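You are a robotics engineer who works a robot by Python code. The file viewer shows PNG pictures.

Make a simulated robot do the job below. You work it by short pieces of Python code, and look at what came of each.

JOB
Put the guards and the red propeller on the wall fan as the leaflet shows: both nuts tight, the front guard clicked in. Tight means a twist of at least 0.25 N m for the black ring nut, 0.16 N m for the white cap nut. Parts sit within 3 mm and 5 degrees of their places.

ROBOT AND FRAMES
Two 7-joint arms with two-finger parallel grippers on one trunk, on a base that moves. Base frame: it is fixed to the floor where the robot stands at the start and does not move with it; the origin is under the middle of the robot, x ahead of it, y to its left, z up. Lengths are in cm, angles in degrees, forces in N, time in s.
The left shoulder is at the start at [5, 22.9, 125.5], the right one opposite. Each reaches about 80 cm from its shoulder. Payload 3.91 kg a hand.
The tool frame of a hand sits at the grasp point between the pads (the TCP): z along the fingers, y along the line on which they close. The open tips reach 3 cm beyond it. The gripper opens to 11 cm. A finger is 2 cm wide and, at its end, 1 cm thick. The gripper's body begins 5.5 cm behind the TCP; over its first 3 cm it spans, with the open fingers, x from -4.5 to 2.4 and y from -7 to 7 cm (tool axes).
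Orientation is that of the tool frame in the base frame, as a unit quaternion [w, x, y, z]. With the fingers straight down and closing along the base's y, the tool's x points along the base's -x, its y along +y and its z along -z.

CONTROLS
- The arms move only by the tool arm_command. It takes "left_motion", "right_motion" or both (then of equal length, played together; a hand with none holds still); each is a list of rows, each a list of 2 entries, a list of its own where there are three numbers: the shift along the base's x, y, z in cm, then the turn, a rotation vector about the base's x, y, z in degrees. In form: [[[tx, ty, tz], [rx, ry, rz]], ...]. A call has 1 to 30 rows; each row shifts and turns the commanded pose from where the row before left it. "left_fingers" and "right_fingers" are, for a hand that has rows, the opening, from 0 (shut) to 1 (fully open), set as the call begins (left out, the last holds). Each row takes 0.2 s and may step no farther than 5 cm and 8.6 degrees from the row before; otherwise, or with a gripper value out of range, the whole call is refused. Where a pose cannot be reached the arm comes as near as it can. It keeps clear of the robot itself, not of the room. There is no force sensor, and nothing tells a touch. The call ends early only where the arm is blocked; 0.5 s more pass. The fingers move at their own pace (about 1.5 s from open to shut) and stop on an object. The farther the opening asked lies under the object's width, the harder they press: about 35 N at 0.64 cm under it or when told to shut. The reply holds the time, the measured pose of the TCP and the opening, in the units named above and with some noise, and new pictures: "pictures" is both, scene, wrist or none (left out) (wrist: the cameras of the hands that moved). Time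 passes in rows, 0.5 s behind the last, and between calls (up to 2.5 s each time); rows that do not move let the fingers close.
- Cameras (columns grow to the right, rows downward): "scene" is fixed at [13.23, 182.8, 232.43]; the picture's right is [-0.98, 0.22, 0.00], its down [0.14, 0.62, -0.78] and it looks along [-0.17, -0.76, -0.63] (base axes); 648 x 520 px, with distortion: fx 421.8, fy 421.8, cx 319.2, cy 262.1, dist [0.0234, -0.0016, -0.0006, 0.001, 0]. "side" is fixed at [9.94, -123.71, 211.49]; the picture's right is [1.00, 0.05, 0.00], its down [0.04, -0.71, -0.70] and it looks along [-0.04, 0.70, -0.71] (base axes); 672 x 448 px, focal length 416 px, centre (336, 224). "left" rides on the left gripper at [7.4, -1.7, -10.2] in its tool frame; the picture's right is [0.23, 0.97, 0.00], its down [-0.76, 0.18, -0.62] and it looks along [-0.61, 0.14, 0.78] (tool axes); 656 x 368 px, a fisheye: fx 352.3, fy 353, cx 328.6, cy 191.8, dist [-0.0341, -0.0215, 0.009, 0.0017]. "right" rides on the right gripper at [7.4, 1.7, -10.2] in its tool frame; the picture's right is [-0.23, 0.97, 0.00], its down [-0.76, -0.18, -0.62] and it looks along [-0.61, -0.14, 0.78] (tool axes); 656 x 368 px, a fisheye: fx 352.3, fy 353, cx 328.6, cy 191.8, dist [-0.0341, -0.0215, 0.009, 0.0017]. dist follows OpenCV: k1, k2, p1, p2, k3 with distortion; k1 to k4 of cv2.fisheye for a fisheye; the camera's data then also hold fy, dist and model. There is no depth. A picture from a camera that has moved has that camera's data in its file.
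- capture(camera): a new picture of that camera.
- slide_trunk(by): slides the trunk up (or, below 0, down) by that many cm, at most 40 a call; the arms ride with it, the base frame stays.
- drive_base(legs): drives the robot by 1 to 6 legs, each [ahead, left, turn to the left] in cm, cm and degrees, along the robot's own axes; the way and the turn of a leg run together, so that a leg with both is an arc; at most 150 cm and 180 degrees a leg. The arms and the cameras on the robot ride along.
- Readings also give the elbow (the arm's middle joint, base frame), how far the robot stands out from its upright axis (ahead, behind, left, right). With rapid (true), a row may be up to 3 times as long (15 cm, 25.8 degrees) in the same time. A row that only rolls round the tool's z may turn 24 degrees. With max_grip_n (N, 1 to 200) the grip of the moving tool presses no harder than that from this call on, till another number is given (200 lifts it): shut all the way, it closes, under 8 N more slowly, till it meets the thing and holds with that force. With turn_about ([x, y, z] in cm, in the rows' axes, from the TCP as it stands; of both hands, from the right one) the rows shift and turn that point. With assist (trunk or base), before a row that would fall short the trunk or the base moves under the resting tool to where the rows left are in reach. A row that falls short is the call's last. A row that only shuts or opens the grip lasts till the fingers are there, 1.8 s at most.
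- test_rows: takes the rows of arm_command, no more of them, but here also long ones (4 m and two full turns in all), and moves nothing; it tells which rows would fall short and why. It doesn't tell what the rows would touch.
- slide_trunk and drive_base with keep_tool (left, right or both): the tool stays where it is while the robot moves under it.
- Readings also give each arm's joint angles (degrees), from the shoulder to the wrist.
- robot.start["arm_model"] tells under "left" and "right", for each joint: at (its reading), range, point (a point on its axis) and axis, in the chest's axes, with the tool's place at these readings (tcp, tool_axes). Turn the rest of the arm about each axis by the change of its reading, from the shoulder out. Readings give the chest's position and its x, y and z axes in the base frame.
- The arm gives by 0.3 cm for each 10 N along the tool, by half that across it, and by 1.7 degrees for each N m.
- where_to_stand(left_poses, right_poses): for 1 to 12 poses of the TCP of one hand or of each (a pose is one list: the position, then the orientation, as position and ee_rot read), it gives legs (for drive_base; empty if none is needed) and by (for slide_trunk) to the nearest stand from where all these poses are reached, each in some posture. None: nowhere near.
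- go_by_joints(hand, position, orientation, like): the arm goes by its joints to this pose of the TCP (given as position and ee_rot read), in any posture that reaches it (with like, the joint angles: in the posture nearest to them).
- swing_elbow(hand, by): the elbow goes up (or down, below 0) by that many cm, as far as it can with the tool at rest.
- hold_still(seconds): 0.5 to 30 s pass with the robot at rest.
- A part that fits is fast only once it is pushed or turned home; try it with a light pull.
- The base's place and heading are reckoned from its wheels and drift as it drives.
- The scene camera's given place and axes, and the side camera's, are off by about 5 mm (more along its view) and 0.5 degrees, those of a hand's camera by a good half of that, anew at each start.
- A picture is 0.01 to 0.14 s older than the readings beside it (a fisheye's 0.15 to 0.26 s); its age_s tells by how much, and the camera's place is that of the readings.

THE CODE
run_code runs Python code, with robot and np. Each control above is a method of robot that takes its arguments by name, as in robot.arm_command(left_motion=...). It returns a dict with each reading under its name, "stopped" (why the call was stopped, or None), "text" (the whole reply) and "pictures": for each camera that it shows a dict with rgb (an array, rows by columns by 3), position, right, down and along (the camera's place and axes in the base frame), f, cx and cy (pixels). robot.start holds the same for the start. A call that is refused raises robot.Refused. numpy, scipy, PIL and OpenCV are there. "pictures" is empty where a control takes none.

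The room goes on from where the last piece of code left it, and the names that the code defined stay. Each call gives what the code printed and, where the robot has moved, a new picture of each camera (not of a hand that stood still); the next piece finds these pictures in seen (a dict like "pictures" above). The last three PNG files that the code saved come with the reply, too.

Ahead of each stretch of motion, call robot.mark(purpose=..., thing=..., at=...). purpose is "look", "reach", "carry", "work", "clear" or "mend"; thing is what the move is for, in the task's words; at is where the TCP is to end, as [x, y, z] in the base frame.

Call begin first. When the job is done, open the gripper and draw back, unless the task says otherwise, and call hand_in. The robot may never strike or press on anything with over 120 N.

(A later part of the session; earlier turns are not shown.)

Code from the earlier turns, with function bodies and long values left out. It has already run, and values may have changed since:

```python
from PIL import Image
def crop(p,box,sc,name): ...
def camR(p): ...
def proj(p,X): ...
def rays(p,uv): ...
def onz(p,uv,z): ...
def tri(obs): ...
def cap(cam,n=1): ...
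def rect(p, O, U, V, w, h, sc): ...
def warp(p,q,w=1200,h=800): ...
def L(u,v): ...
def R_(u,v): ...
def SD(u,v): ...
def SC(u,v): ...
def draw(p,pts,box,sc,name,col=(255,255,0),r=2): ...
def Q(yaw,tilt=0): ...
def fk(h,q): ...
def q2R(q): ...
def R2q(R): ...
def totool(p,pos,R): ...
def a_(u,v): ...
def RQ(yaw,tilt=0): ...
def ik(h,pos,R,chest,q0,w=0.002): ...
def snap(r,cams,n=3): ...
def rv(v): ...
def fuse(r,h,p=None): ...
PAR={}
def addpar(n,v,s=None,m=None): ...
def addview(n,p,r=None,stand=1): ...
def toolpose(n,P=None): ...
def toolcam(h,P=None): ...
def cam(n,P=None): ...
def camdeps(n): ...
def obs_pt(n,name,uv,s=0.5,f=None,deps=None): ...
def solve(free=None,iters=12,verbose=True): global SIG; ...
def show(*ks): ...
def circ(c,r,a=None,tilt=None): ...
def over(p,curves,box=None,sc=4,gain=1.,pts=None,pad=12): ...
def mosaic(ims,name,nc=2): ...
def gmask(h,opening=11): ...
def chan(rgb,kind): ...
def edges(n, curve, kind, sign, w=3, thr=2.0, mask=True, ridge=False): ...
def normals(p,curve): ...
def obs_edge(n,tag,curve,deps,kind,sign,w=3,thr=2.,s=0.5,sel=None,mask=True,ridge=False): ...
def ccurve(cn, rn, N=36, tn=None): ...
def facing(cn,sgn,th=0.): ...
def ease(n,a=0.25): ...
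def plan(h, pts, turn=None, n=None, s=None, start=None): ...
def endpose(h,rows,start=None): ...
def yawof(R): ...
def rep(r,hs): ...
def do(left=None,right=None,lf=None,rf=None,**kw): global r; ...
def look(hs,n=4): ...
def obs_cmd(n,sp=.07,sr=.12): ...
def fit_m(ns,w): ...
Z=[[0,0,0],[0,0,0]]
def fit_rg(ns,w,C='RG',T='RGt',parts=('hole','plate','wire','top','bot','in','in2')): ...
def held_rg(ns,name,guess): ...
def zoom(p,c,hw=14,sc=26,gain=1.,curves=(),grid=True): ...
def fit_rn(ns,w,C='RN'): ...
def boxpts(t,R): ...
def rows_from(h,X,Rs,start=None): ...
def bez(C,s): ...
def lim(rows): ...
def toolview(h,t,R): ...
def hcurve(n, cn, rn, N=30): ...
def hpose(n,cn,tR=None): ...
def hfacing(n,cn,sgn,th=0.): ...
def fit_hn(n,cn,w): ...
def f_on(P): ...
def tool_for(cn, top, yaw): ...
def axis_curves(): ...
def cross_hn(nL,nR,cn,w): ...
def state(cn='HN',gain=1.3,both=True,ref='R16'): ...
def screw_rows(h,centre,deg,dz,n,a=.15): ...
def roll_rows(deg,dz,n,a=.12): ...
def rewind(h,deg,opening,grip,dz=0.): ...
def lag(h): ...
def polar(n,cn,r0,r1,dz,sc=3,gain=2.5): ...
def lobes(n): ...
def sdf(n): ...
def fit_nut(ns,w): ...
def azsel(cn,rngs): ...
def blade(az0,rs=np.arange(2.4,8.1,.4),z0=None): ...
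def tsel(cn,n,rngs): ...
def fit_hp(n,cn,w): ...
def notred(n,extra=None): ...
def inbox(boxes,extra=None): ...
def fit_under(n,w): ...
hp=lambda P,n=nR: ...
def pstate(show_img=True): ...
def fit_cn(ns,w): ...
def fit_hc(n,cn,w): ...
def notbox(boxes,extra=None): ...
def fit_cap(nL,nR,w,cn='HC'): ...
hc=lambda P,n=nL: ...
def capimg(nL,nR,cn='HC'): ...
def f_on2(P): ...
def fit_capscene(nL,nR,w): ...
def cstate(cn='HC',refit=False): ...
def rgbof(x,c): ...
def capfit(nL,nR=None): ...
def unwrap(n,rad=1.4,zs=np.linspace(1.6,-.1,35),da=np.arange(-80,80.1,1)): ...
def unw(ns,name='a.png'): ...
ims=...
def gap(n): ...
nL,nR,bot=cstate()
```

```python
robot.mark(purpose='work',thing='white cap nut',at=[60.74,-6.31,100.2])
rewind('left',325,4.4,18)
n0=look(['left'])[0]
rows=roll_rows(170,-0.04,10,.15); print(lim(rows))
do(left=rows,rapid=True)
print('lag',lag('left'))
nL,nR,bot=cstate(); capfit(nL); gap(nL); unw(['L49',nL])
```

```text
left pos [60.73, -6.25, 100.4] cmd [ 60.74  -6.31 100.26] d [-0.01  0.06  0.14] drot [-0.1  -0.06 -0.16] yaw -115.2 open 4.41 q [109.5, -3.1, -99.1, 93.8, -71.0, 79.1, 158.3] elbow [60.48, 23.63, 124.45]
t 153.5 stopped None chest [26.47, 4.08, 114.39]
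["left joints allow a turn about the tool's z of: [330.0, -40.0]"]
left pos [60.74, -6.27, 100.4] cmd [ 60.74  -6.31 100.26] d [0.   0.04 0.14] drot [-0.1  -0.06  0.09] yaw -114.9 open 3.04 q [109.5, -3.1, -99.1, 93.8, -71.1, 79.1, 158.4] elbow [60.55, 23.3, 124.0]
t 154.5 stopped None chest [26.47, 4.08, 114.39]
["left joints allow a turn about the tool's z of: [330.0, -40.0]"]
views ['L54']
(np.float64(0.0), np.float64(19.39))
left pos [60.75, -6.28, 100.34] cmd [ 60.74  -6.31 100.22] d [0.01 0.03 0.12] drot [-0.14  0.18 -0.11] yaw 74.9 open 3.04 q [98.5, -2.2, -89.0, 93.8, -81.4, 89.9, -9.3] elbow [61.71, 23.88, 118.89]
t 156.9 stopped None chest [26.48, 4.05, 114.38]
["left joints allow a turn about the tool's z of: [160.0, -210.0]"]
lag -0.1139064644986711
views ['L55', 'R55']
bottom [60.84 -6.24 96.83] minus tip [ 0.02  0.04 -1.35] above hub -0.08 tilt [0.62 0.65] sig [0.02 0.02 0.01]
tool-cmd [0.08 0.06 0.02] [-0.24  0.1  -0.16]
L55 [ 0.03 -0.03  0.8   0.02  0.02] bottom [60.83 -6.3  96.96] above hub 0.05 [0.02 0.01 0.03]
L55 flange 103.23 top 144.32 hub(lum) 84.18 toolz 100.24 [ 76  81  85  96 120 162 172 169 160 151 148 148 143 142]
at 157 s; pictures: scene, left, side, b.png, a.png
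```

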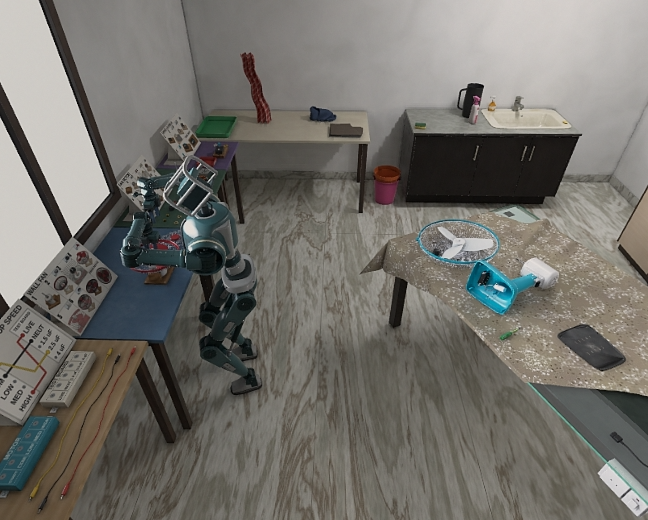

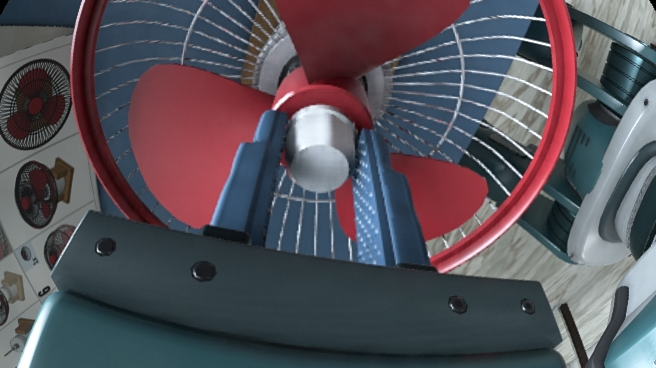

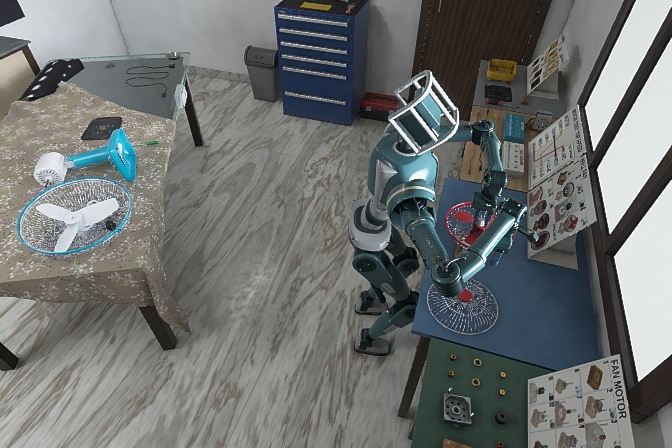

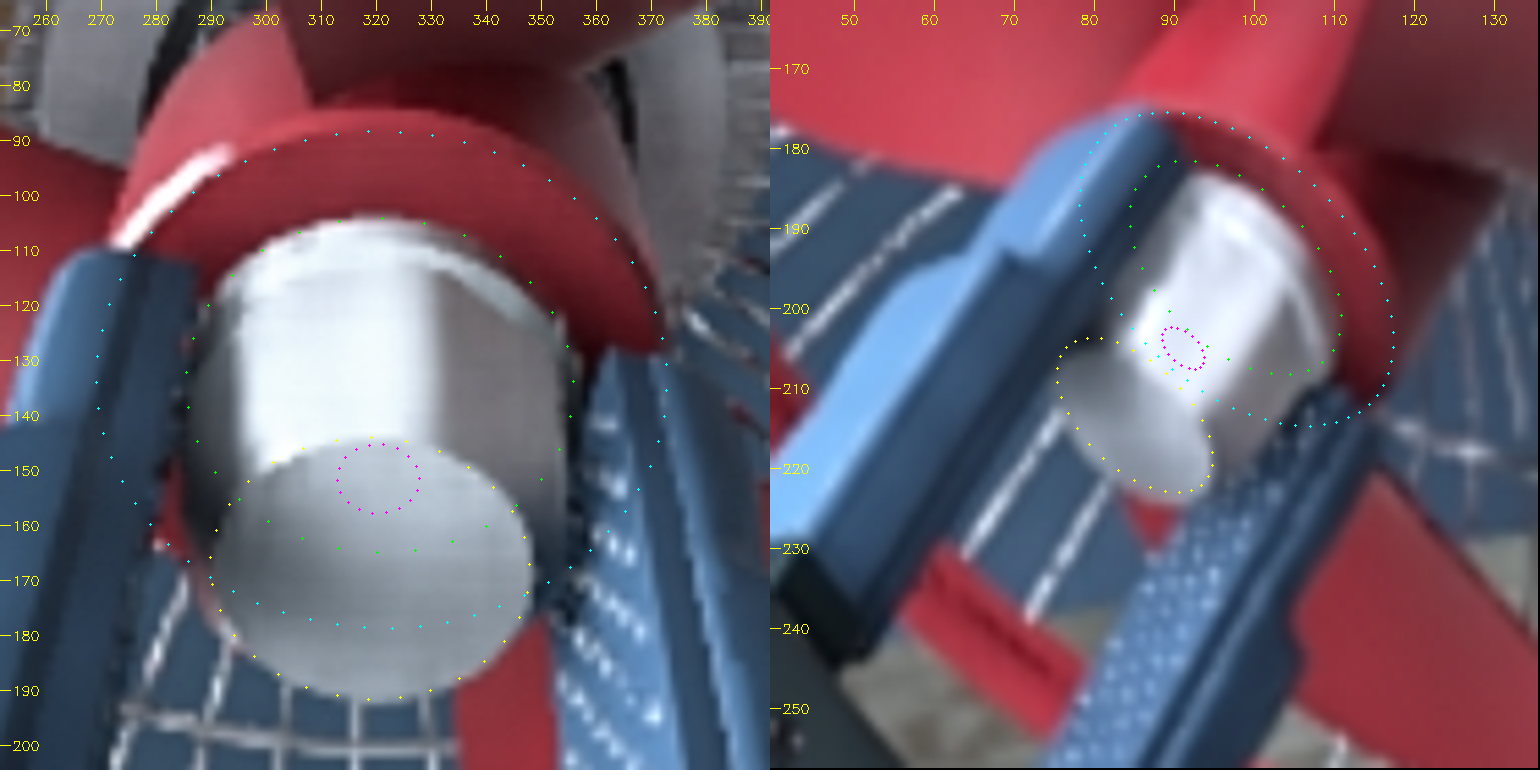

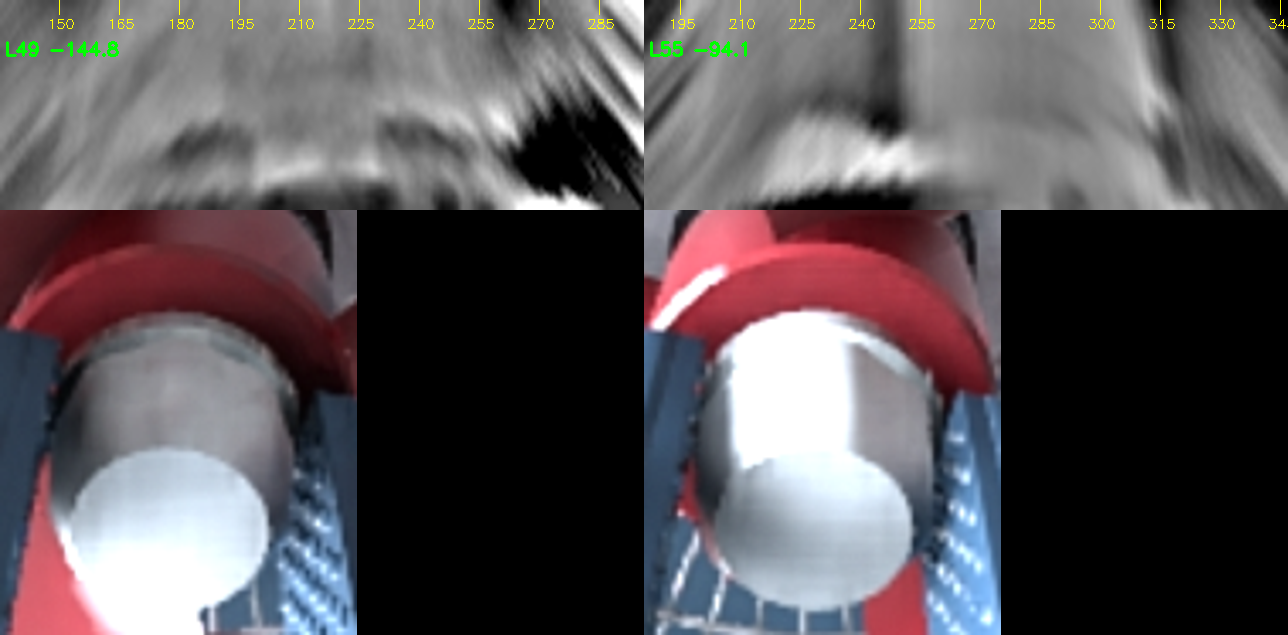

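```python
rows=roll_rows(130,-0.03,8,.2); print(lim(rows))
do(left=rows,rapid=True)
print('lag',lag('left'))
nL,nR,bot=cstate(); capfit(nL); gap(nL); unw(['L52',nL])
```

```text
(np.float64(0.0), np.float64(19.66))
left pos [60.74, -6.27, 100.34] cmd [ 60.74  -6.31 100.19] d [0.   0.04 0.15] drot [0.   0.   0.13] yaw -54.9 open 3.01 q [94.2, -2.5, -85.1, 93.8, -85.4, 94.3, -138.5] elbow [62.15, 23.96, 116.56]
t 158.8 stopped None chest [26.47, 4.04, 114.38]
["left joints allow a turn about the tool's z of: [30.0, -340.0]"]
lag 0.1289836535791875
views ['L56', 'R56']
bottom [60.8  -6.31 96.82] minus tip [-0.02 -0.03 -1.37] above hub -0.09 tilt [-0.03 -0.6 ] sig [0.02 0.02 0.01]
tool-cmd [0.06 0.04 0.04] [-0.07 -0.02  0.06]
L56 [ 0.06 -0.03  0.76  0.05  0.03] bottom [60.73 -6.24 96.98] above hub 0.07 [0.02 0.01 0.03]
L56 flange 103.01 top 144.05 hub(lum) 84.62 toolz 100.23 [41 43 44 44 50 70 78 82 81 68 61 59 59 58]
at 159 s; pictures: scene, left, side, b.png, a.png
```

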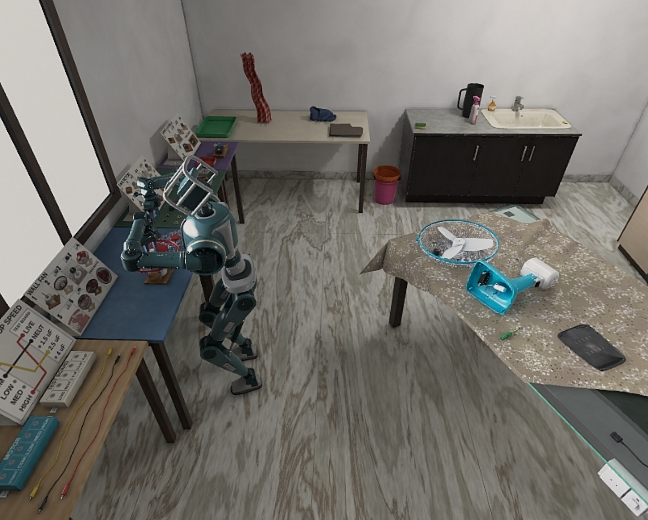

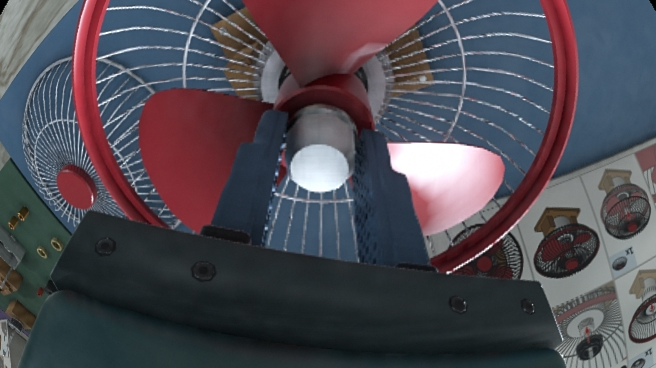

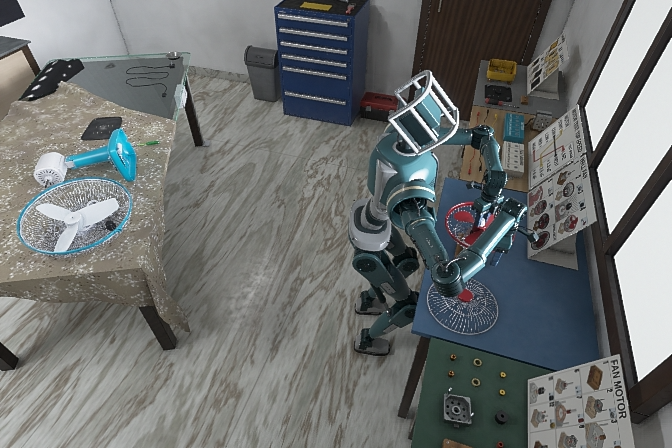

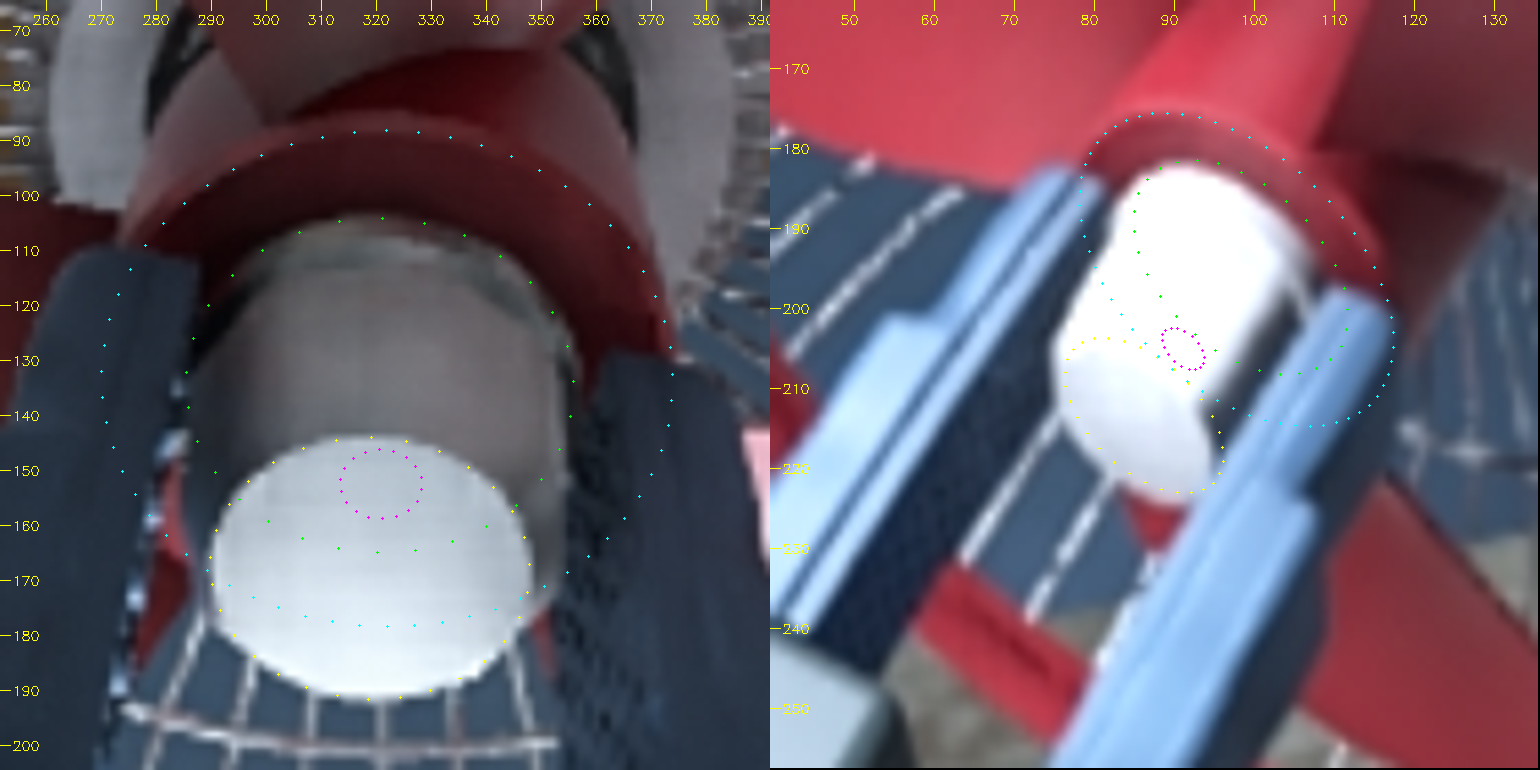

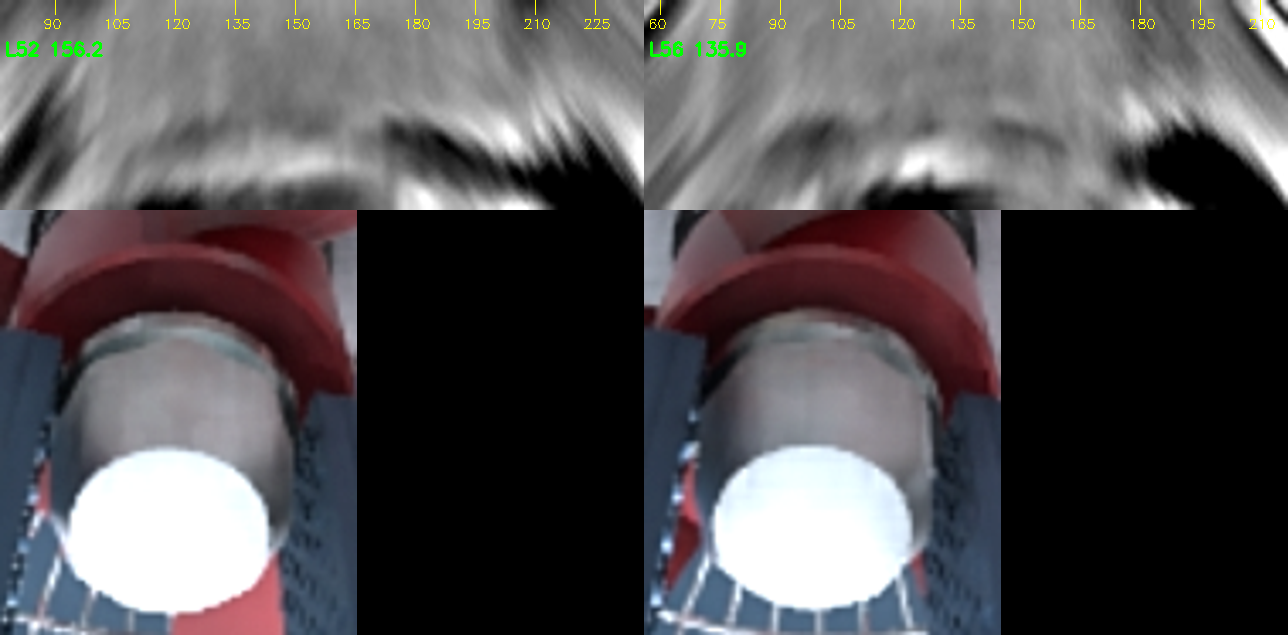

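```python
do(left=[Z]+roll_rows(12,0,3,.2),lf=0,max_grip_n=30)
print('lag',lag('left'))
nL,nR,bot=cstate(); capfit(nL); gap(nL); unw(['L56',nL])
```

```text
left pos [60.74, -6.27, 100.33] cmd [ 60.74  -6.31 100.19] d [0.   0.04 0.14] drot [-0.13  0.22  0.16] yaw -66.8 open 3.02 q [94.0, -2.5, -84.9, 93.8, -85.7, 94.5, -150.4] elbow [62.29, 23.62, 116.56]
t 159.8 stopped None chest [26.46, 4.08, 114.39]
["left joints allow a turn about the tool's z of: [20.0, -350.0]"]
lag 0.16045796876715274
views ['L57', 'R57']
bottom [60.83 -6.27 96.82] minus tip [ 0.01  0.01 -1.36] above hub -0.09 tilt [-0.12 -0.53] sig [0.02 0.02 0.01]
tool-cmd [0.1  0.08 0.04] [-0.12  0.03  0.12]
L57 [ 0.07 -0.02  0.78  0.1   0.02] bottom [60.78 -6.19 96.97] above hub 0.06 [0.02 0.01 0.03]
L57 flange 102.78 top 144.02 hub(lum) 84.52 toolz 100.23 [53 54 56 57 62 82 88 90 89 76 68 66 66 65]
at 160 s; pictures: scene, left, side, b.png, a.png
```

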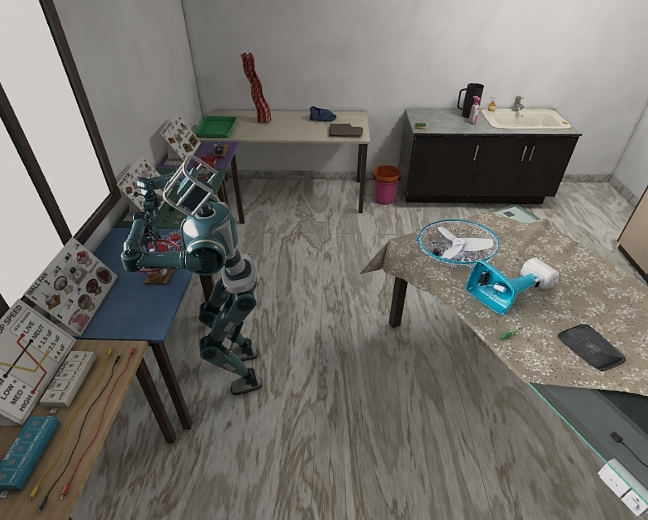

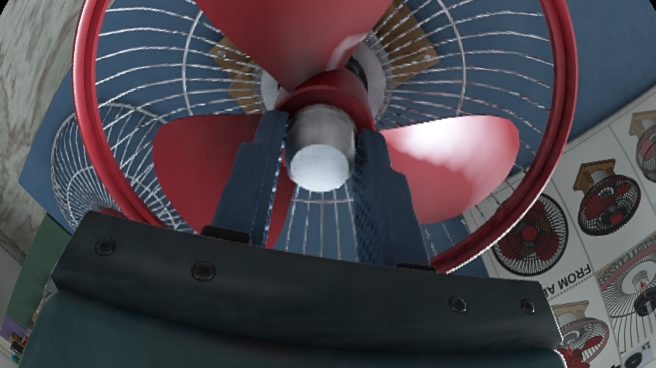

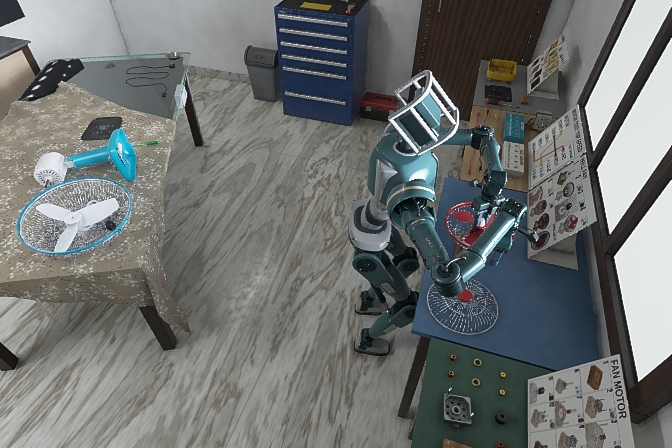

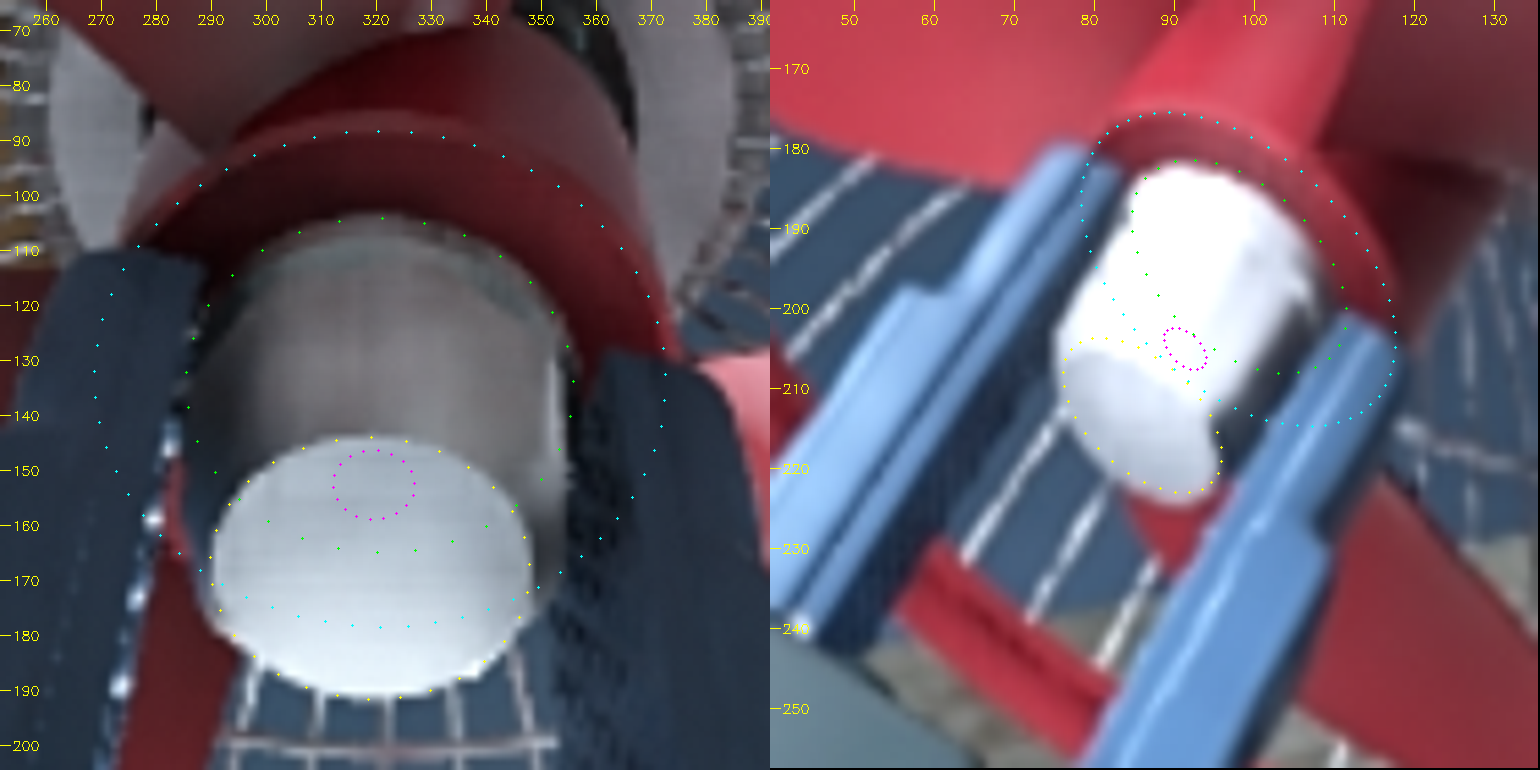

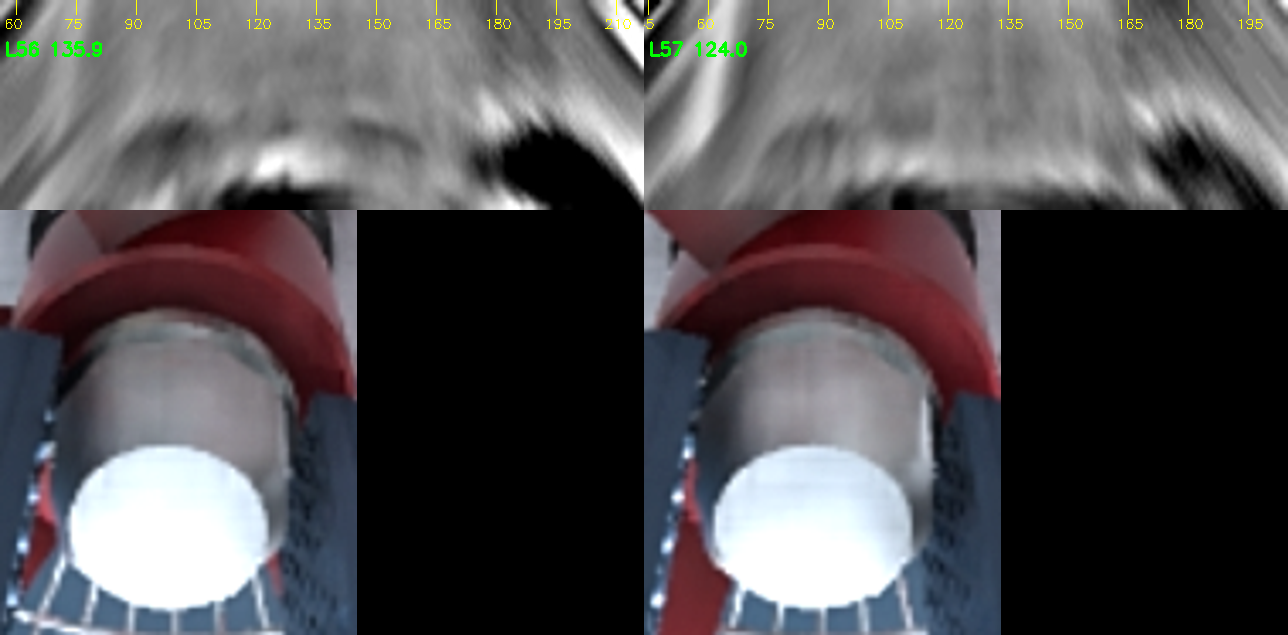

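```python
robot.mark(purpose='work',thing='white cap nut',at=[60.74,-6.31,100.15])
rewind('left',312,4.4,20)
n0=look(['left'])[0]
rows=roll_rows(215,-0.04,13,.15); print(lim(rows))
do(left=rows,rapid=True)
print('lag',lag('left'))
nL,nR,bot=cstate(); capfit(nL); gap(nL)
for w in (5,3,2):
    fit_capscene(n0,None,w); solve(['v_'+n0],verbose=False)
capfit(n0); unw([n0,nL])
```

```text
left pos [60.77, -6.25, 100.36] cmd [ 60.74  -6.31 100.19] d [0.03 0.06 0.17] drot [-0.04 -0.16  0.09] yaw -114.9 open 4.42 q [109.0, -3.0, -98.4, 93.8, -71.6, 79.7, 158.6] elbow [60.56, 23.29, 123.93]
t 163.8 stopped None chest [26.47, 4.02, 114.17]
["left joints allow a turn about the tool's z of: [330.0, -40.0]"]
left pos [60.73, -6.24, 100.35] cmd [ 60.74  -6.31 100.19] d [-0.01  0.07  0.16] drot [-0.04 -0.16  0.09] yaw -114.9 open 2.87 q [109.0, -3.0, -98.4, 93.8, -71.5, 79.8, 158.6] elbow [60.56, 23.29, 123.93]
t 165.0 stopped None chest [26.47, 4.02, 114.17]
["left joints allow a turn about the tool's z of: [330.0, -40.0]"]
views ['L58']
(np.float64(0.0), np.float64(19.2))
left pos [60.7, -6.32, 100.49] cmd [ 60.74  -6.31 100.15] d [-0.04 -0.01  0.34] drot [-0.22 -0.06  0.13] yaw 30.1 open 2.85 q [96.7, -2.4, -86.8, 93.7, -83.1, 92.2, -53.6] elbow [62.05, 23.67, 117.94]
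t 168.2 stopped None chest [26.45, 4.03, 114.17]
["left joints allow a turn about the tool's z of: [110.0, -230.0]"]
lag 0.1286883530104078
views ['L59', 'R59']
bottom [60.77 -6.31 97.03] minus tip [-0.05 -0.03 -1.16] above hub 0.12 tilt [0.6  0.17] sig [0.01 0.02 0.01]
tool-cmd [-0.01  0.01  0.29] [-0.24 -0.06  0.1 ]
L59 [-0.39  0.04  1.58 -0.08 -0.05] bottom [61.05 -6.08 96.38] above hub -0.53 [0.03 0.02 0.05]
L59 flange 104.58 top 140.88 hub(lum) 84.16 toolz 100.44 [67 67 68 71 76 83 86 88 91 92 93 93 92 90]
L58 [ 0.01 -0.03  0.95 -0.07  0.04] bottom [60.82 -6.23 96.89] above hub -0.01 [0.02 0.01 0.03]
at 168 s; pictures: scene, left, side, b.png, a.png
```

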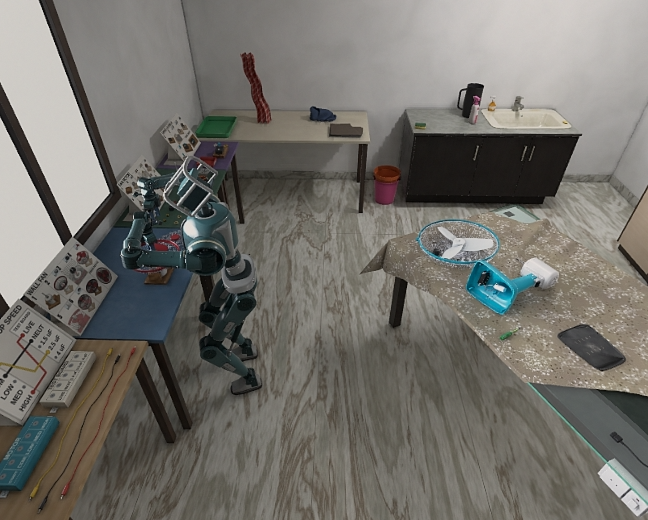

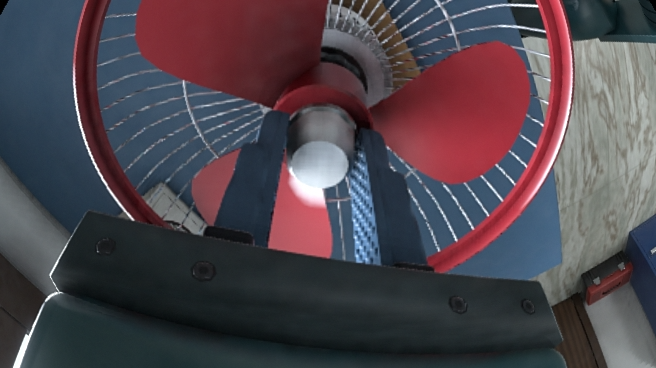

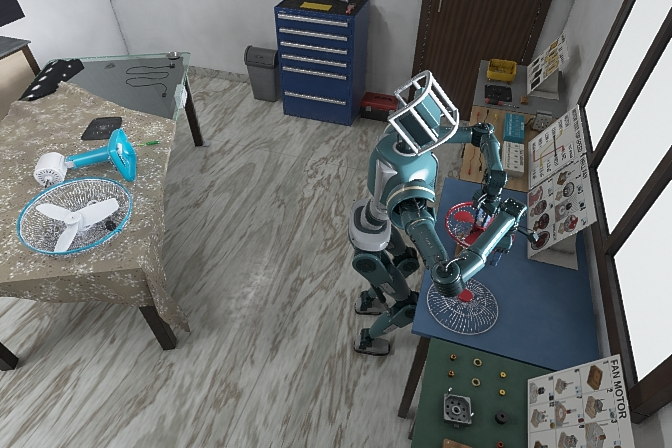

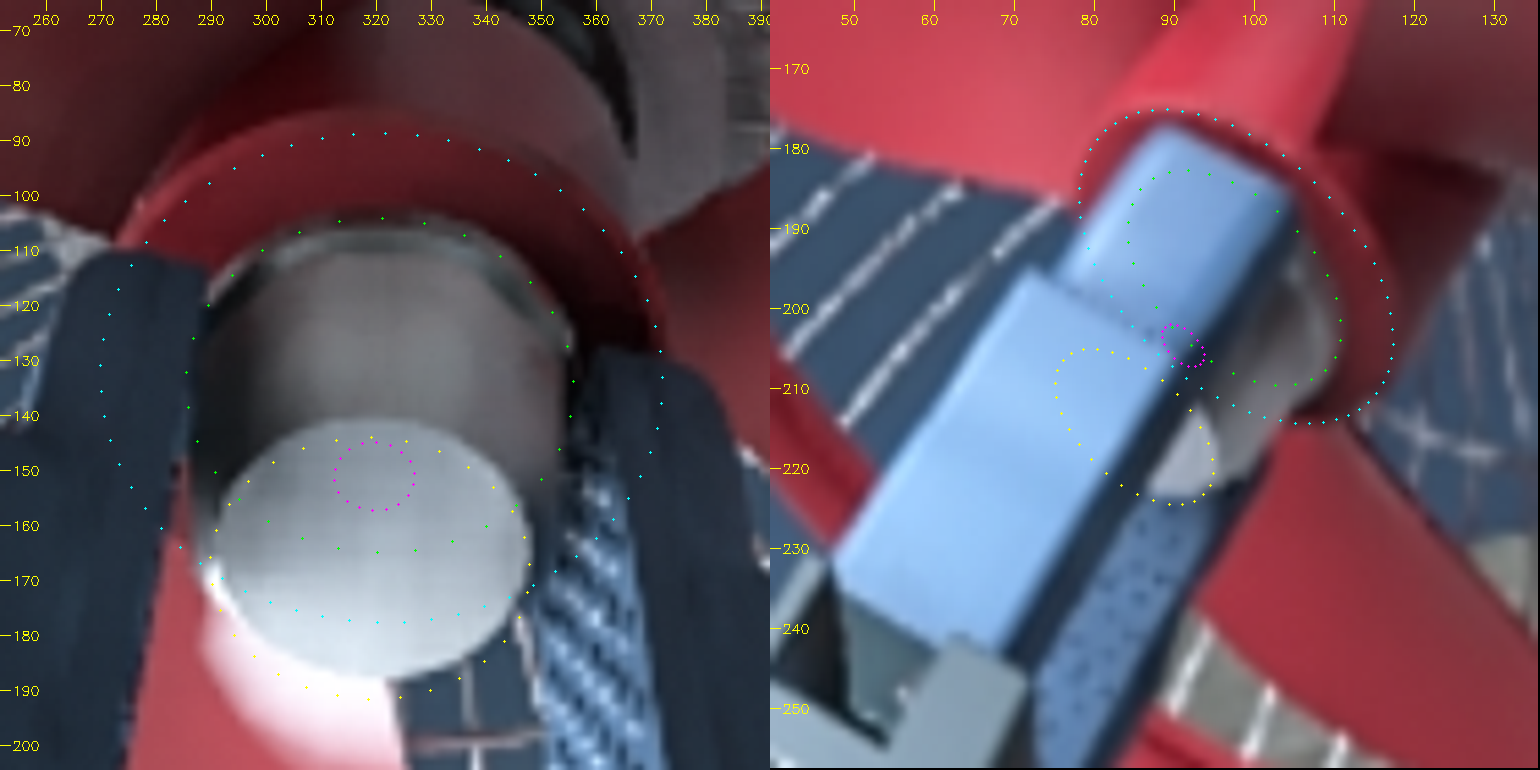

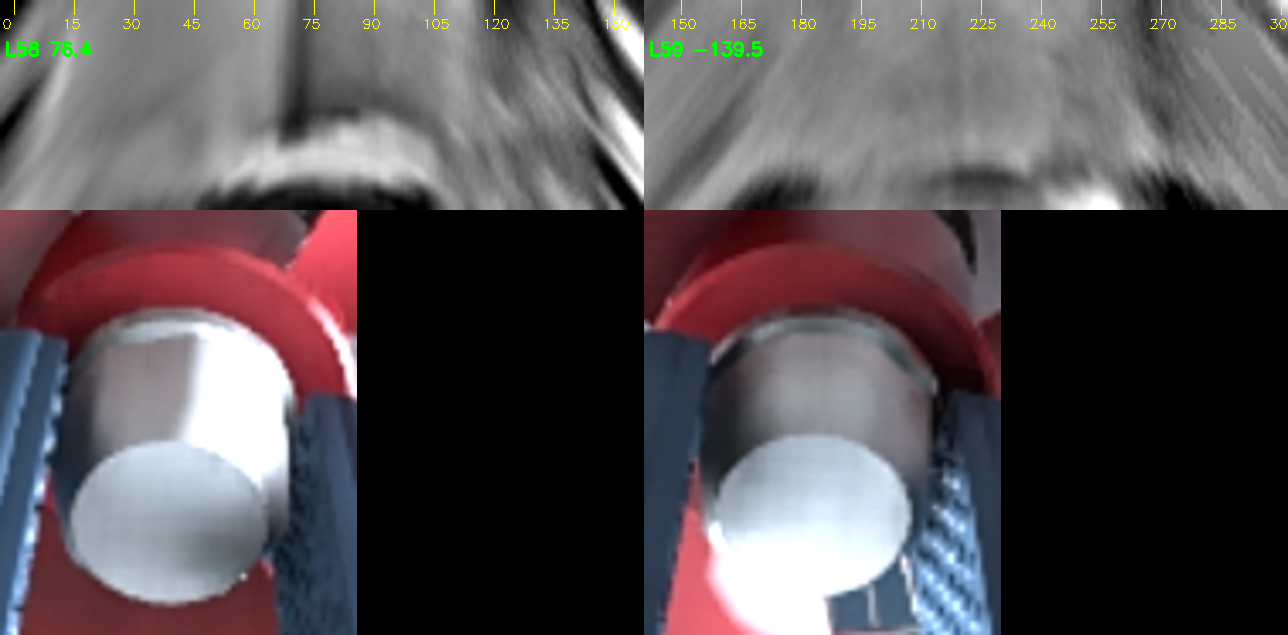

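```python
do(left=[Z]+roll_rows(8,0,3,.2),lf=0,max_grip_n=32)
print('lag',lag('left'))
nL,nR,bot=cstate(); gap(nL)
mosaic([over(n,[],(270,75,375,200),5,gain=1.4) for n in ('L59',nL)]+[over(n,[circ(PAR['HUB'],2.27)],(0,30,260,300),2) for n in ('R48',nR)],'a.png',2)
```

```text
left pos [60.72, -6.35, 100.49] cmd [ 60.74  -6.31 100.15] d [-0.02 -0.04  0.34] drot [-0.13  0.09  1.32] yaw 23.3 open 2.85 q [96.5, -2.4, -86.6, 93.5, -83.2, 92.6, -60.6] elbow [62.1, 24.0, 118.09]
t 169.3 stopped None chest [26.44, 4.03, 114.17]
["left joints allow a turn about the tool's z of: [110.0, -260.0]"]
lag 1.317123031875362
views ['L60', 'R60']
bottom [60.8  -6.29 97.04] minus tip [-0.02 -0.02 -1.15] above hub 0.13 tilt [ 0.73 -0.02] sig [0.01 0.02 0.01]
tool-cmd [0.04 0.03 0.3 ] [-0.13  0.08  1.33]
L60 flange 100.15 top 139.33 hub(lum) 85.88 toolz 100.45 [76 76 77 75 73 76 84 89 92 91 90 89 88 86]
at 169 s; pictures: scene, left, side, b.png, a.png
```

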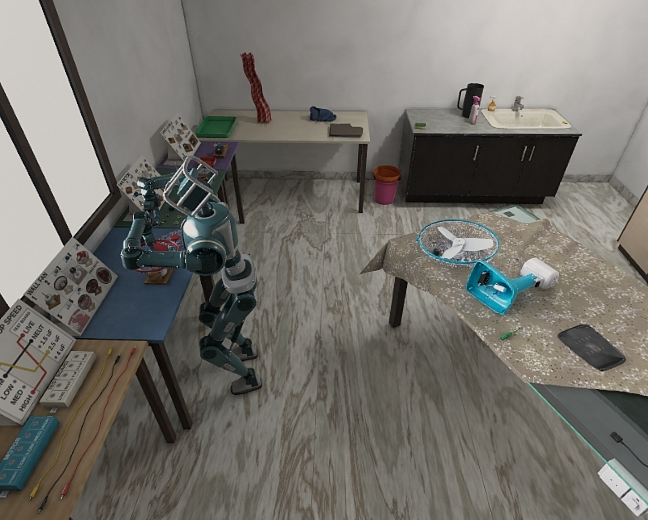

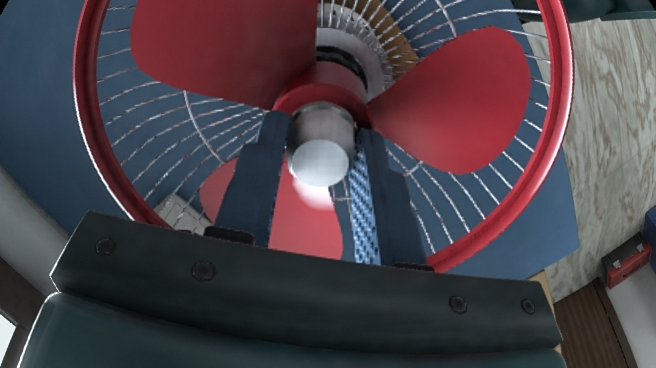

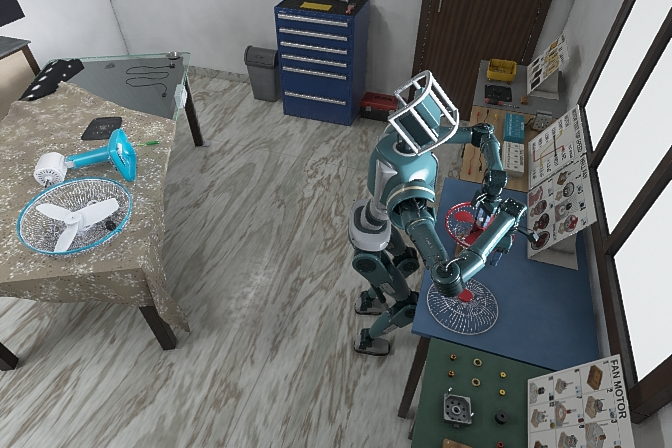

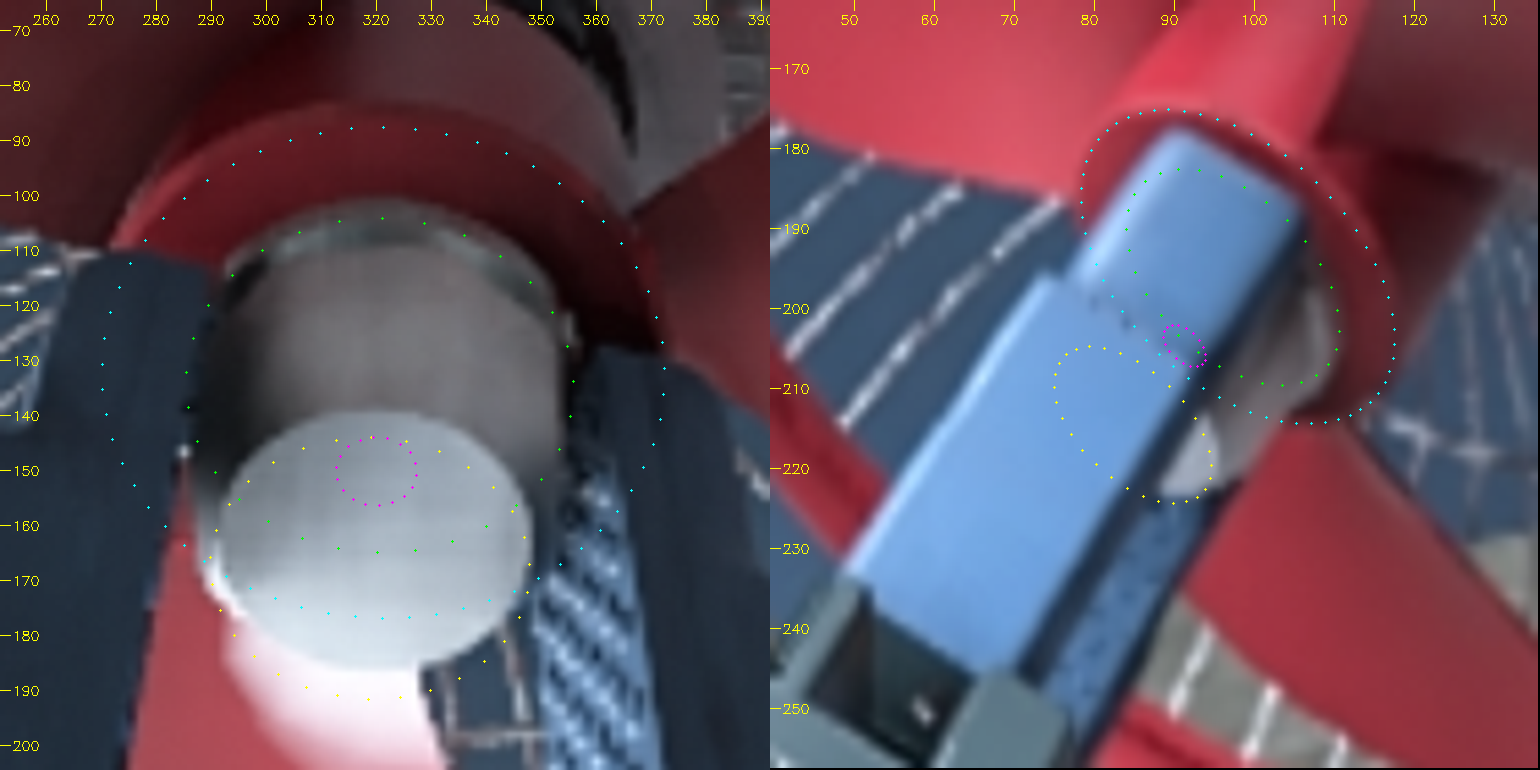

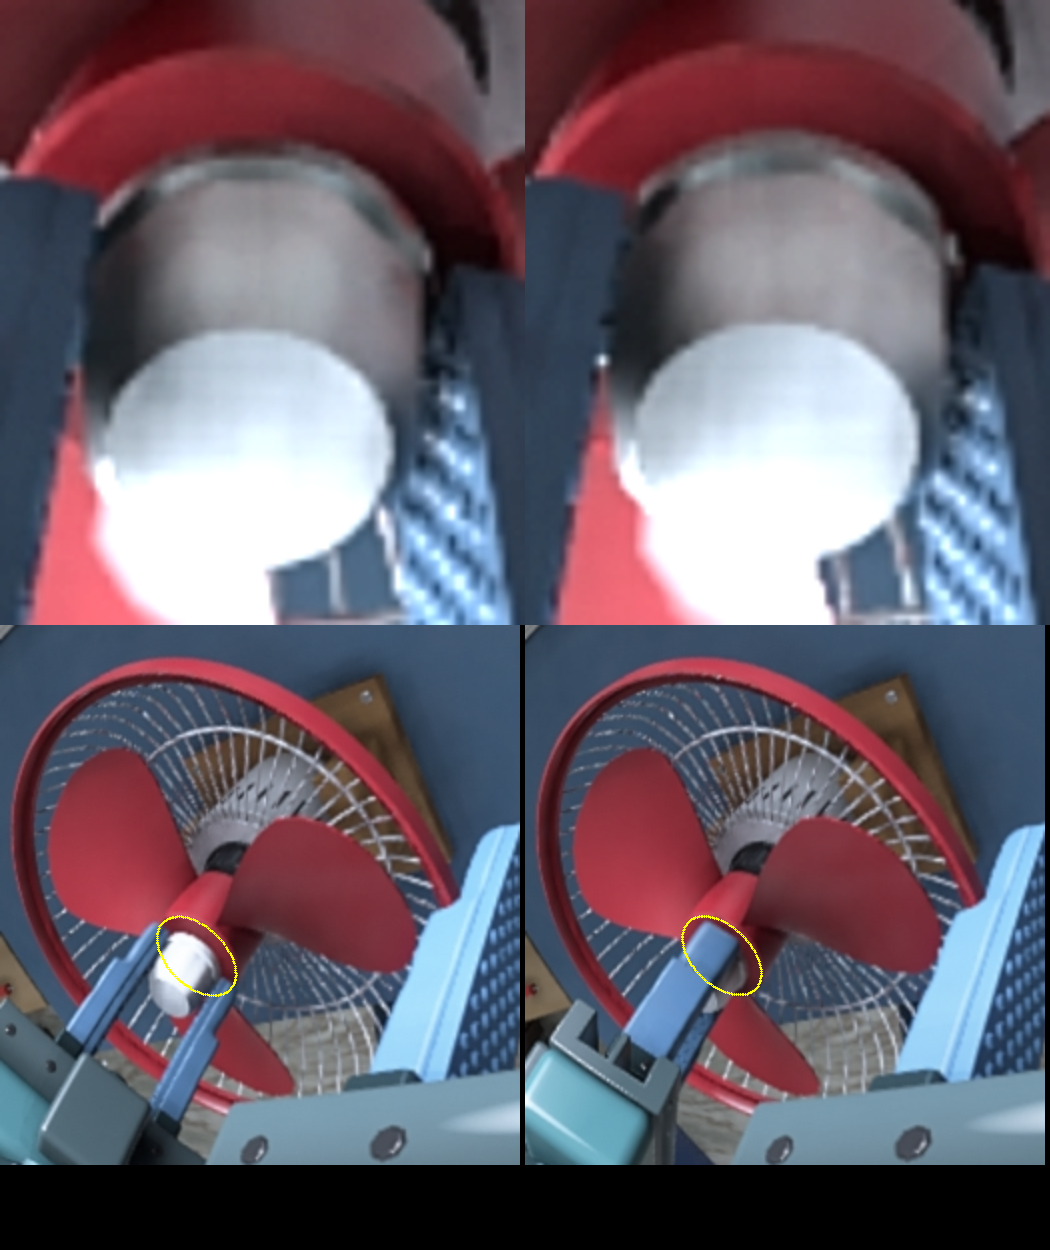

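```python
b=PAR['bdg']
ims=[]
for n in ('R60','L52','L56','R1','R2','R8','R12','R40','L0'):
    try:
        p=cam(n); c=proj(p,b[None])[0]; print(n,c.round(1),np.round(p['position'],1))
        ims.append(zoom(n,c,hw=45,sc=4.5,gain=1.2,curves=[circ(b,2.45,np.arange(0,360,15))]))
    except Exception as e: print(n,e)
mosaic(ims,'a.png',3)
Image.fromarray(over('R60',[],(250,0,540,200),4.5)).save('b.png')
```

```text
R60 [406.3  83. ] [ 66.  -32.4 117.1]
L52 [ 35.9 126.5] [ 53.9  -3.2 110.3]
L56 [ 83.3 202.5] [ 55.3  -1.  110.2]
R1 [181.7  22.2] [ 50.2 -10.9 135.9]
R2 [147.8  41.4] [ 50.2 -10.8 125. ]
R8 [123.7  26.1] [ 53.5 -14.5 115.4]
R12 [110.9  27.7] [ 53.8 -15.7 112.1]
R40 [406.   83.4] [ 66.1 -32.4 117.1]
L0 [38.7 33.2] [ 39.1  13.4 133.3]
at 169 s; pictures: a.png, b.png
```

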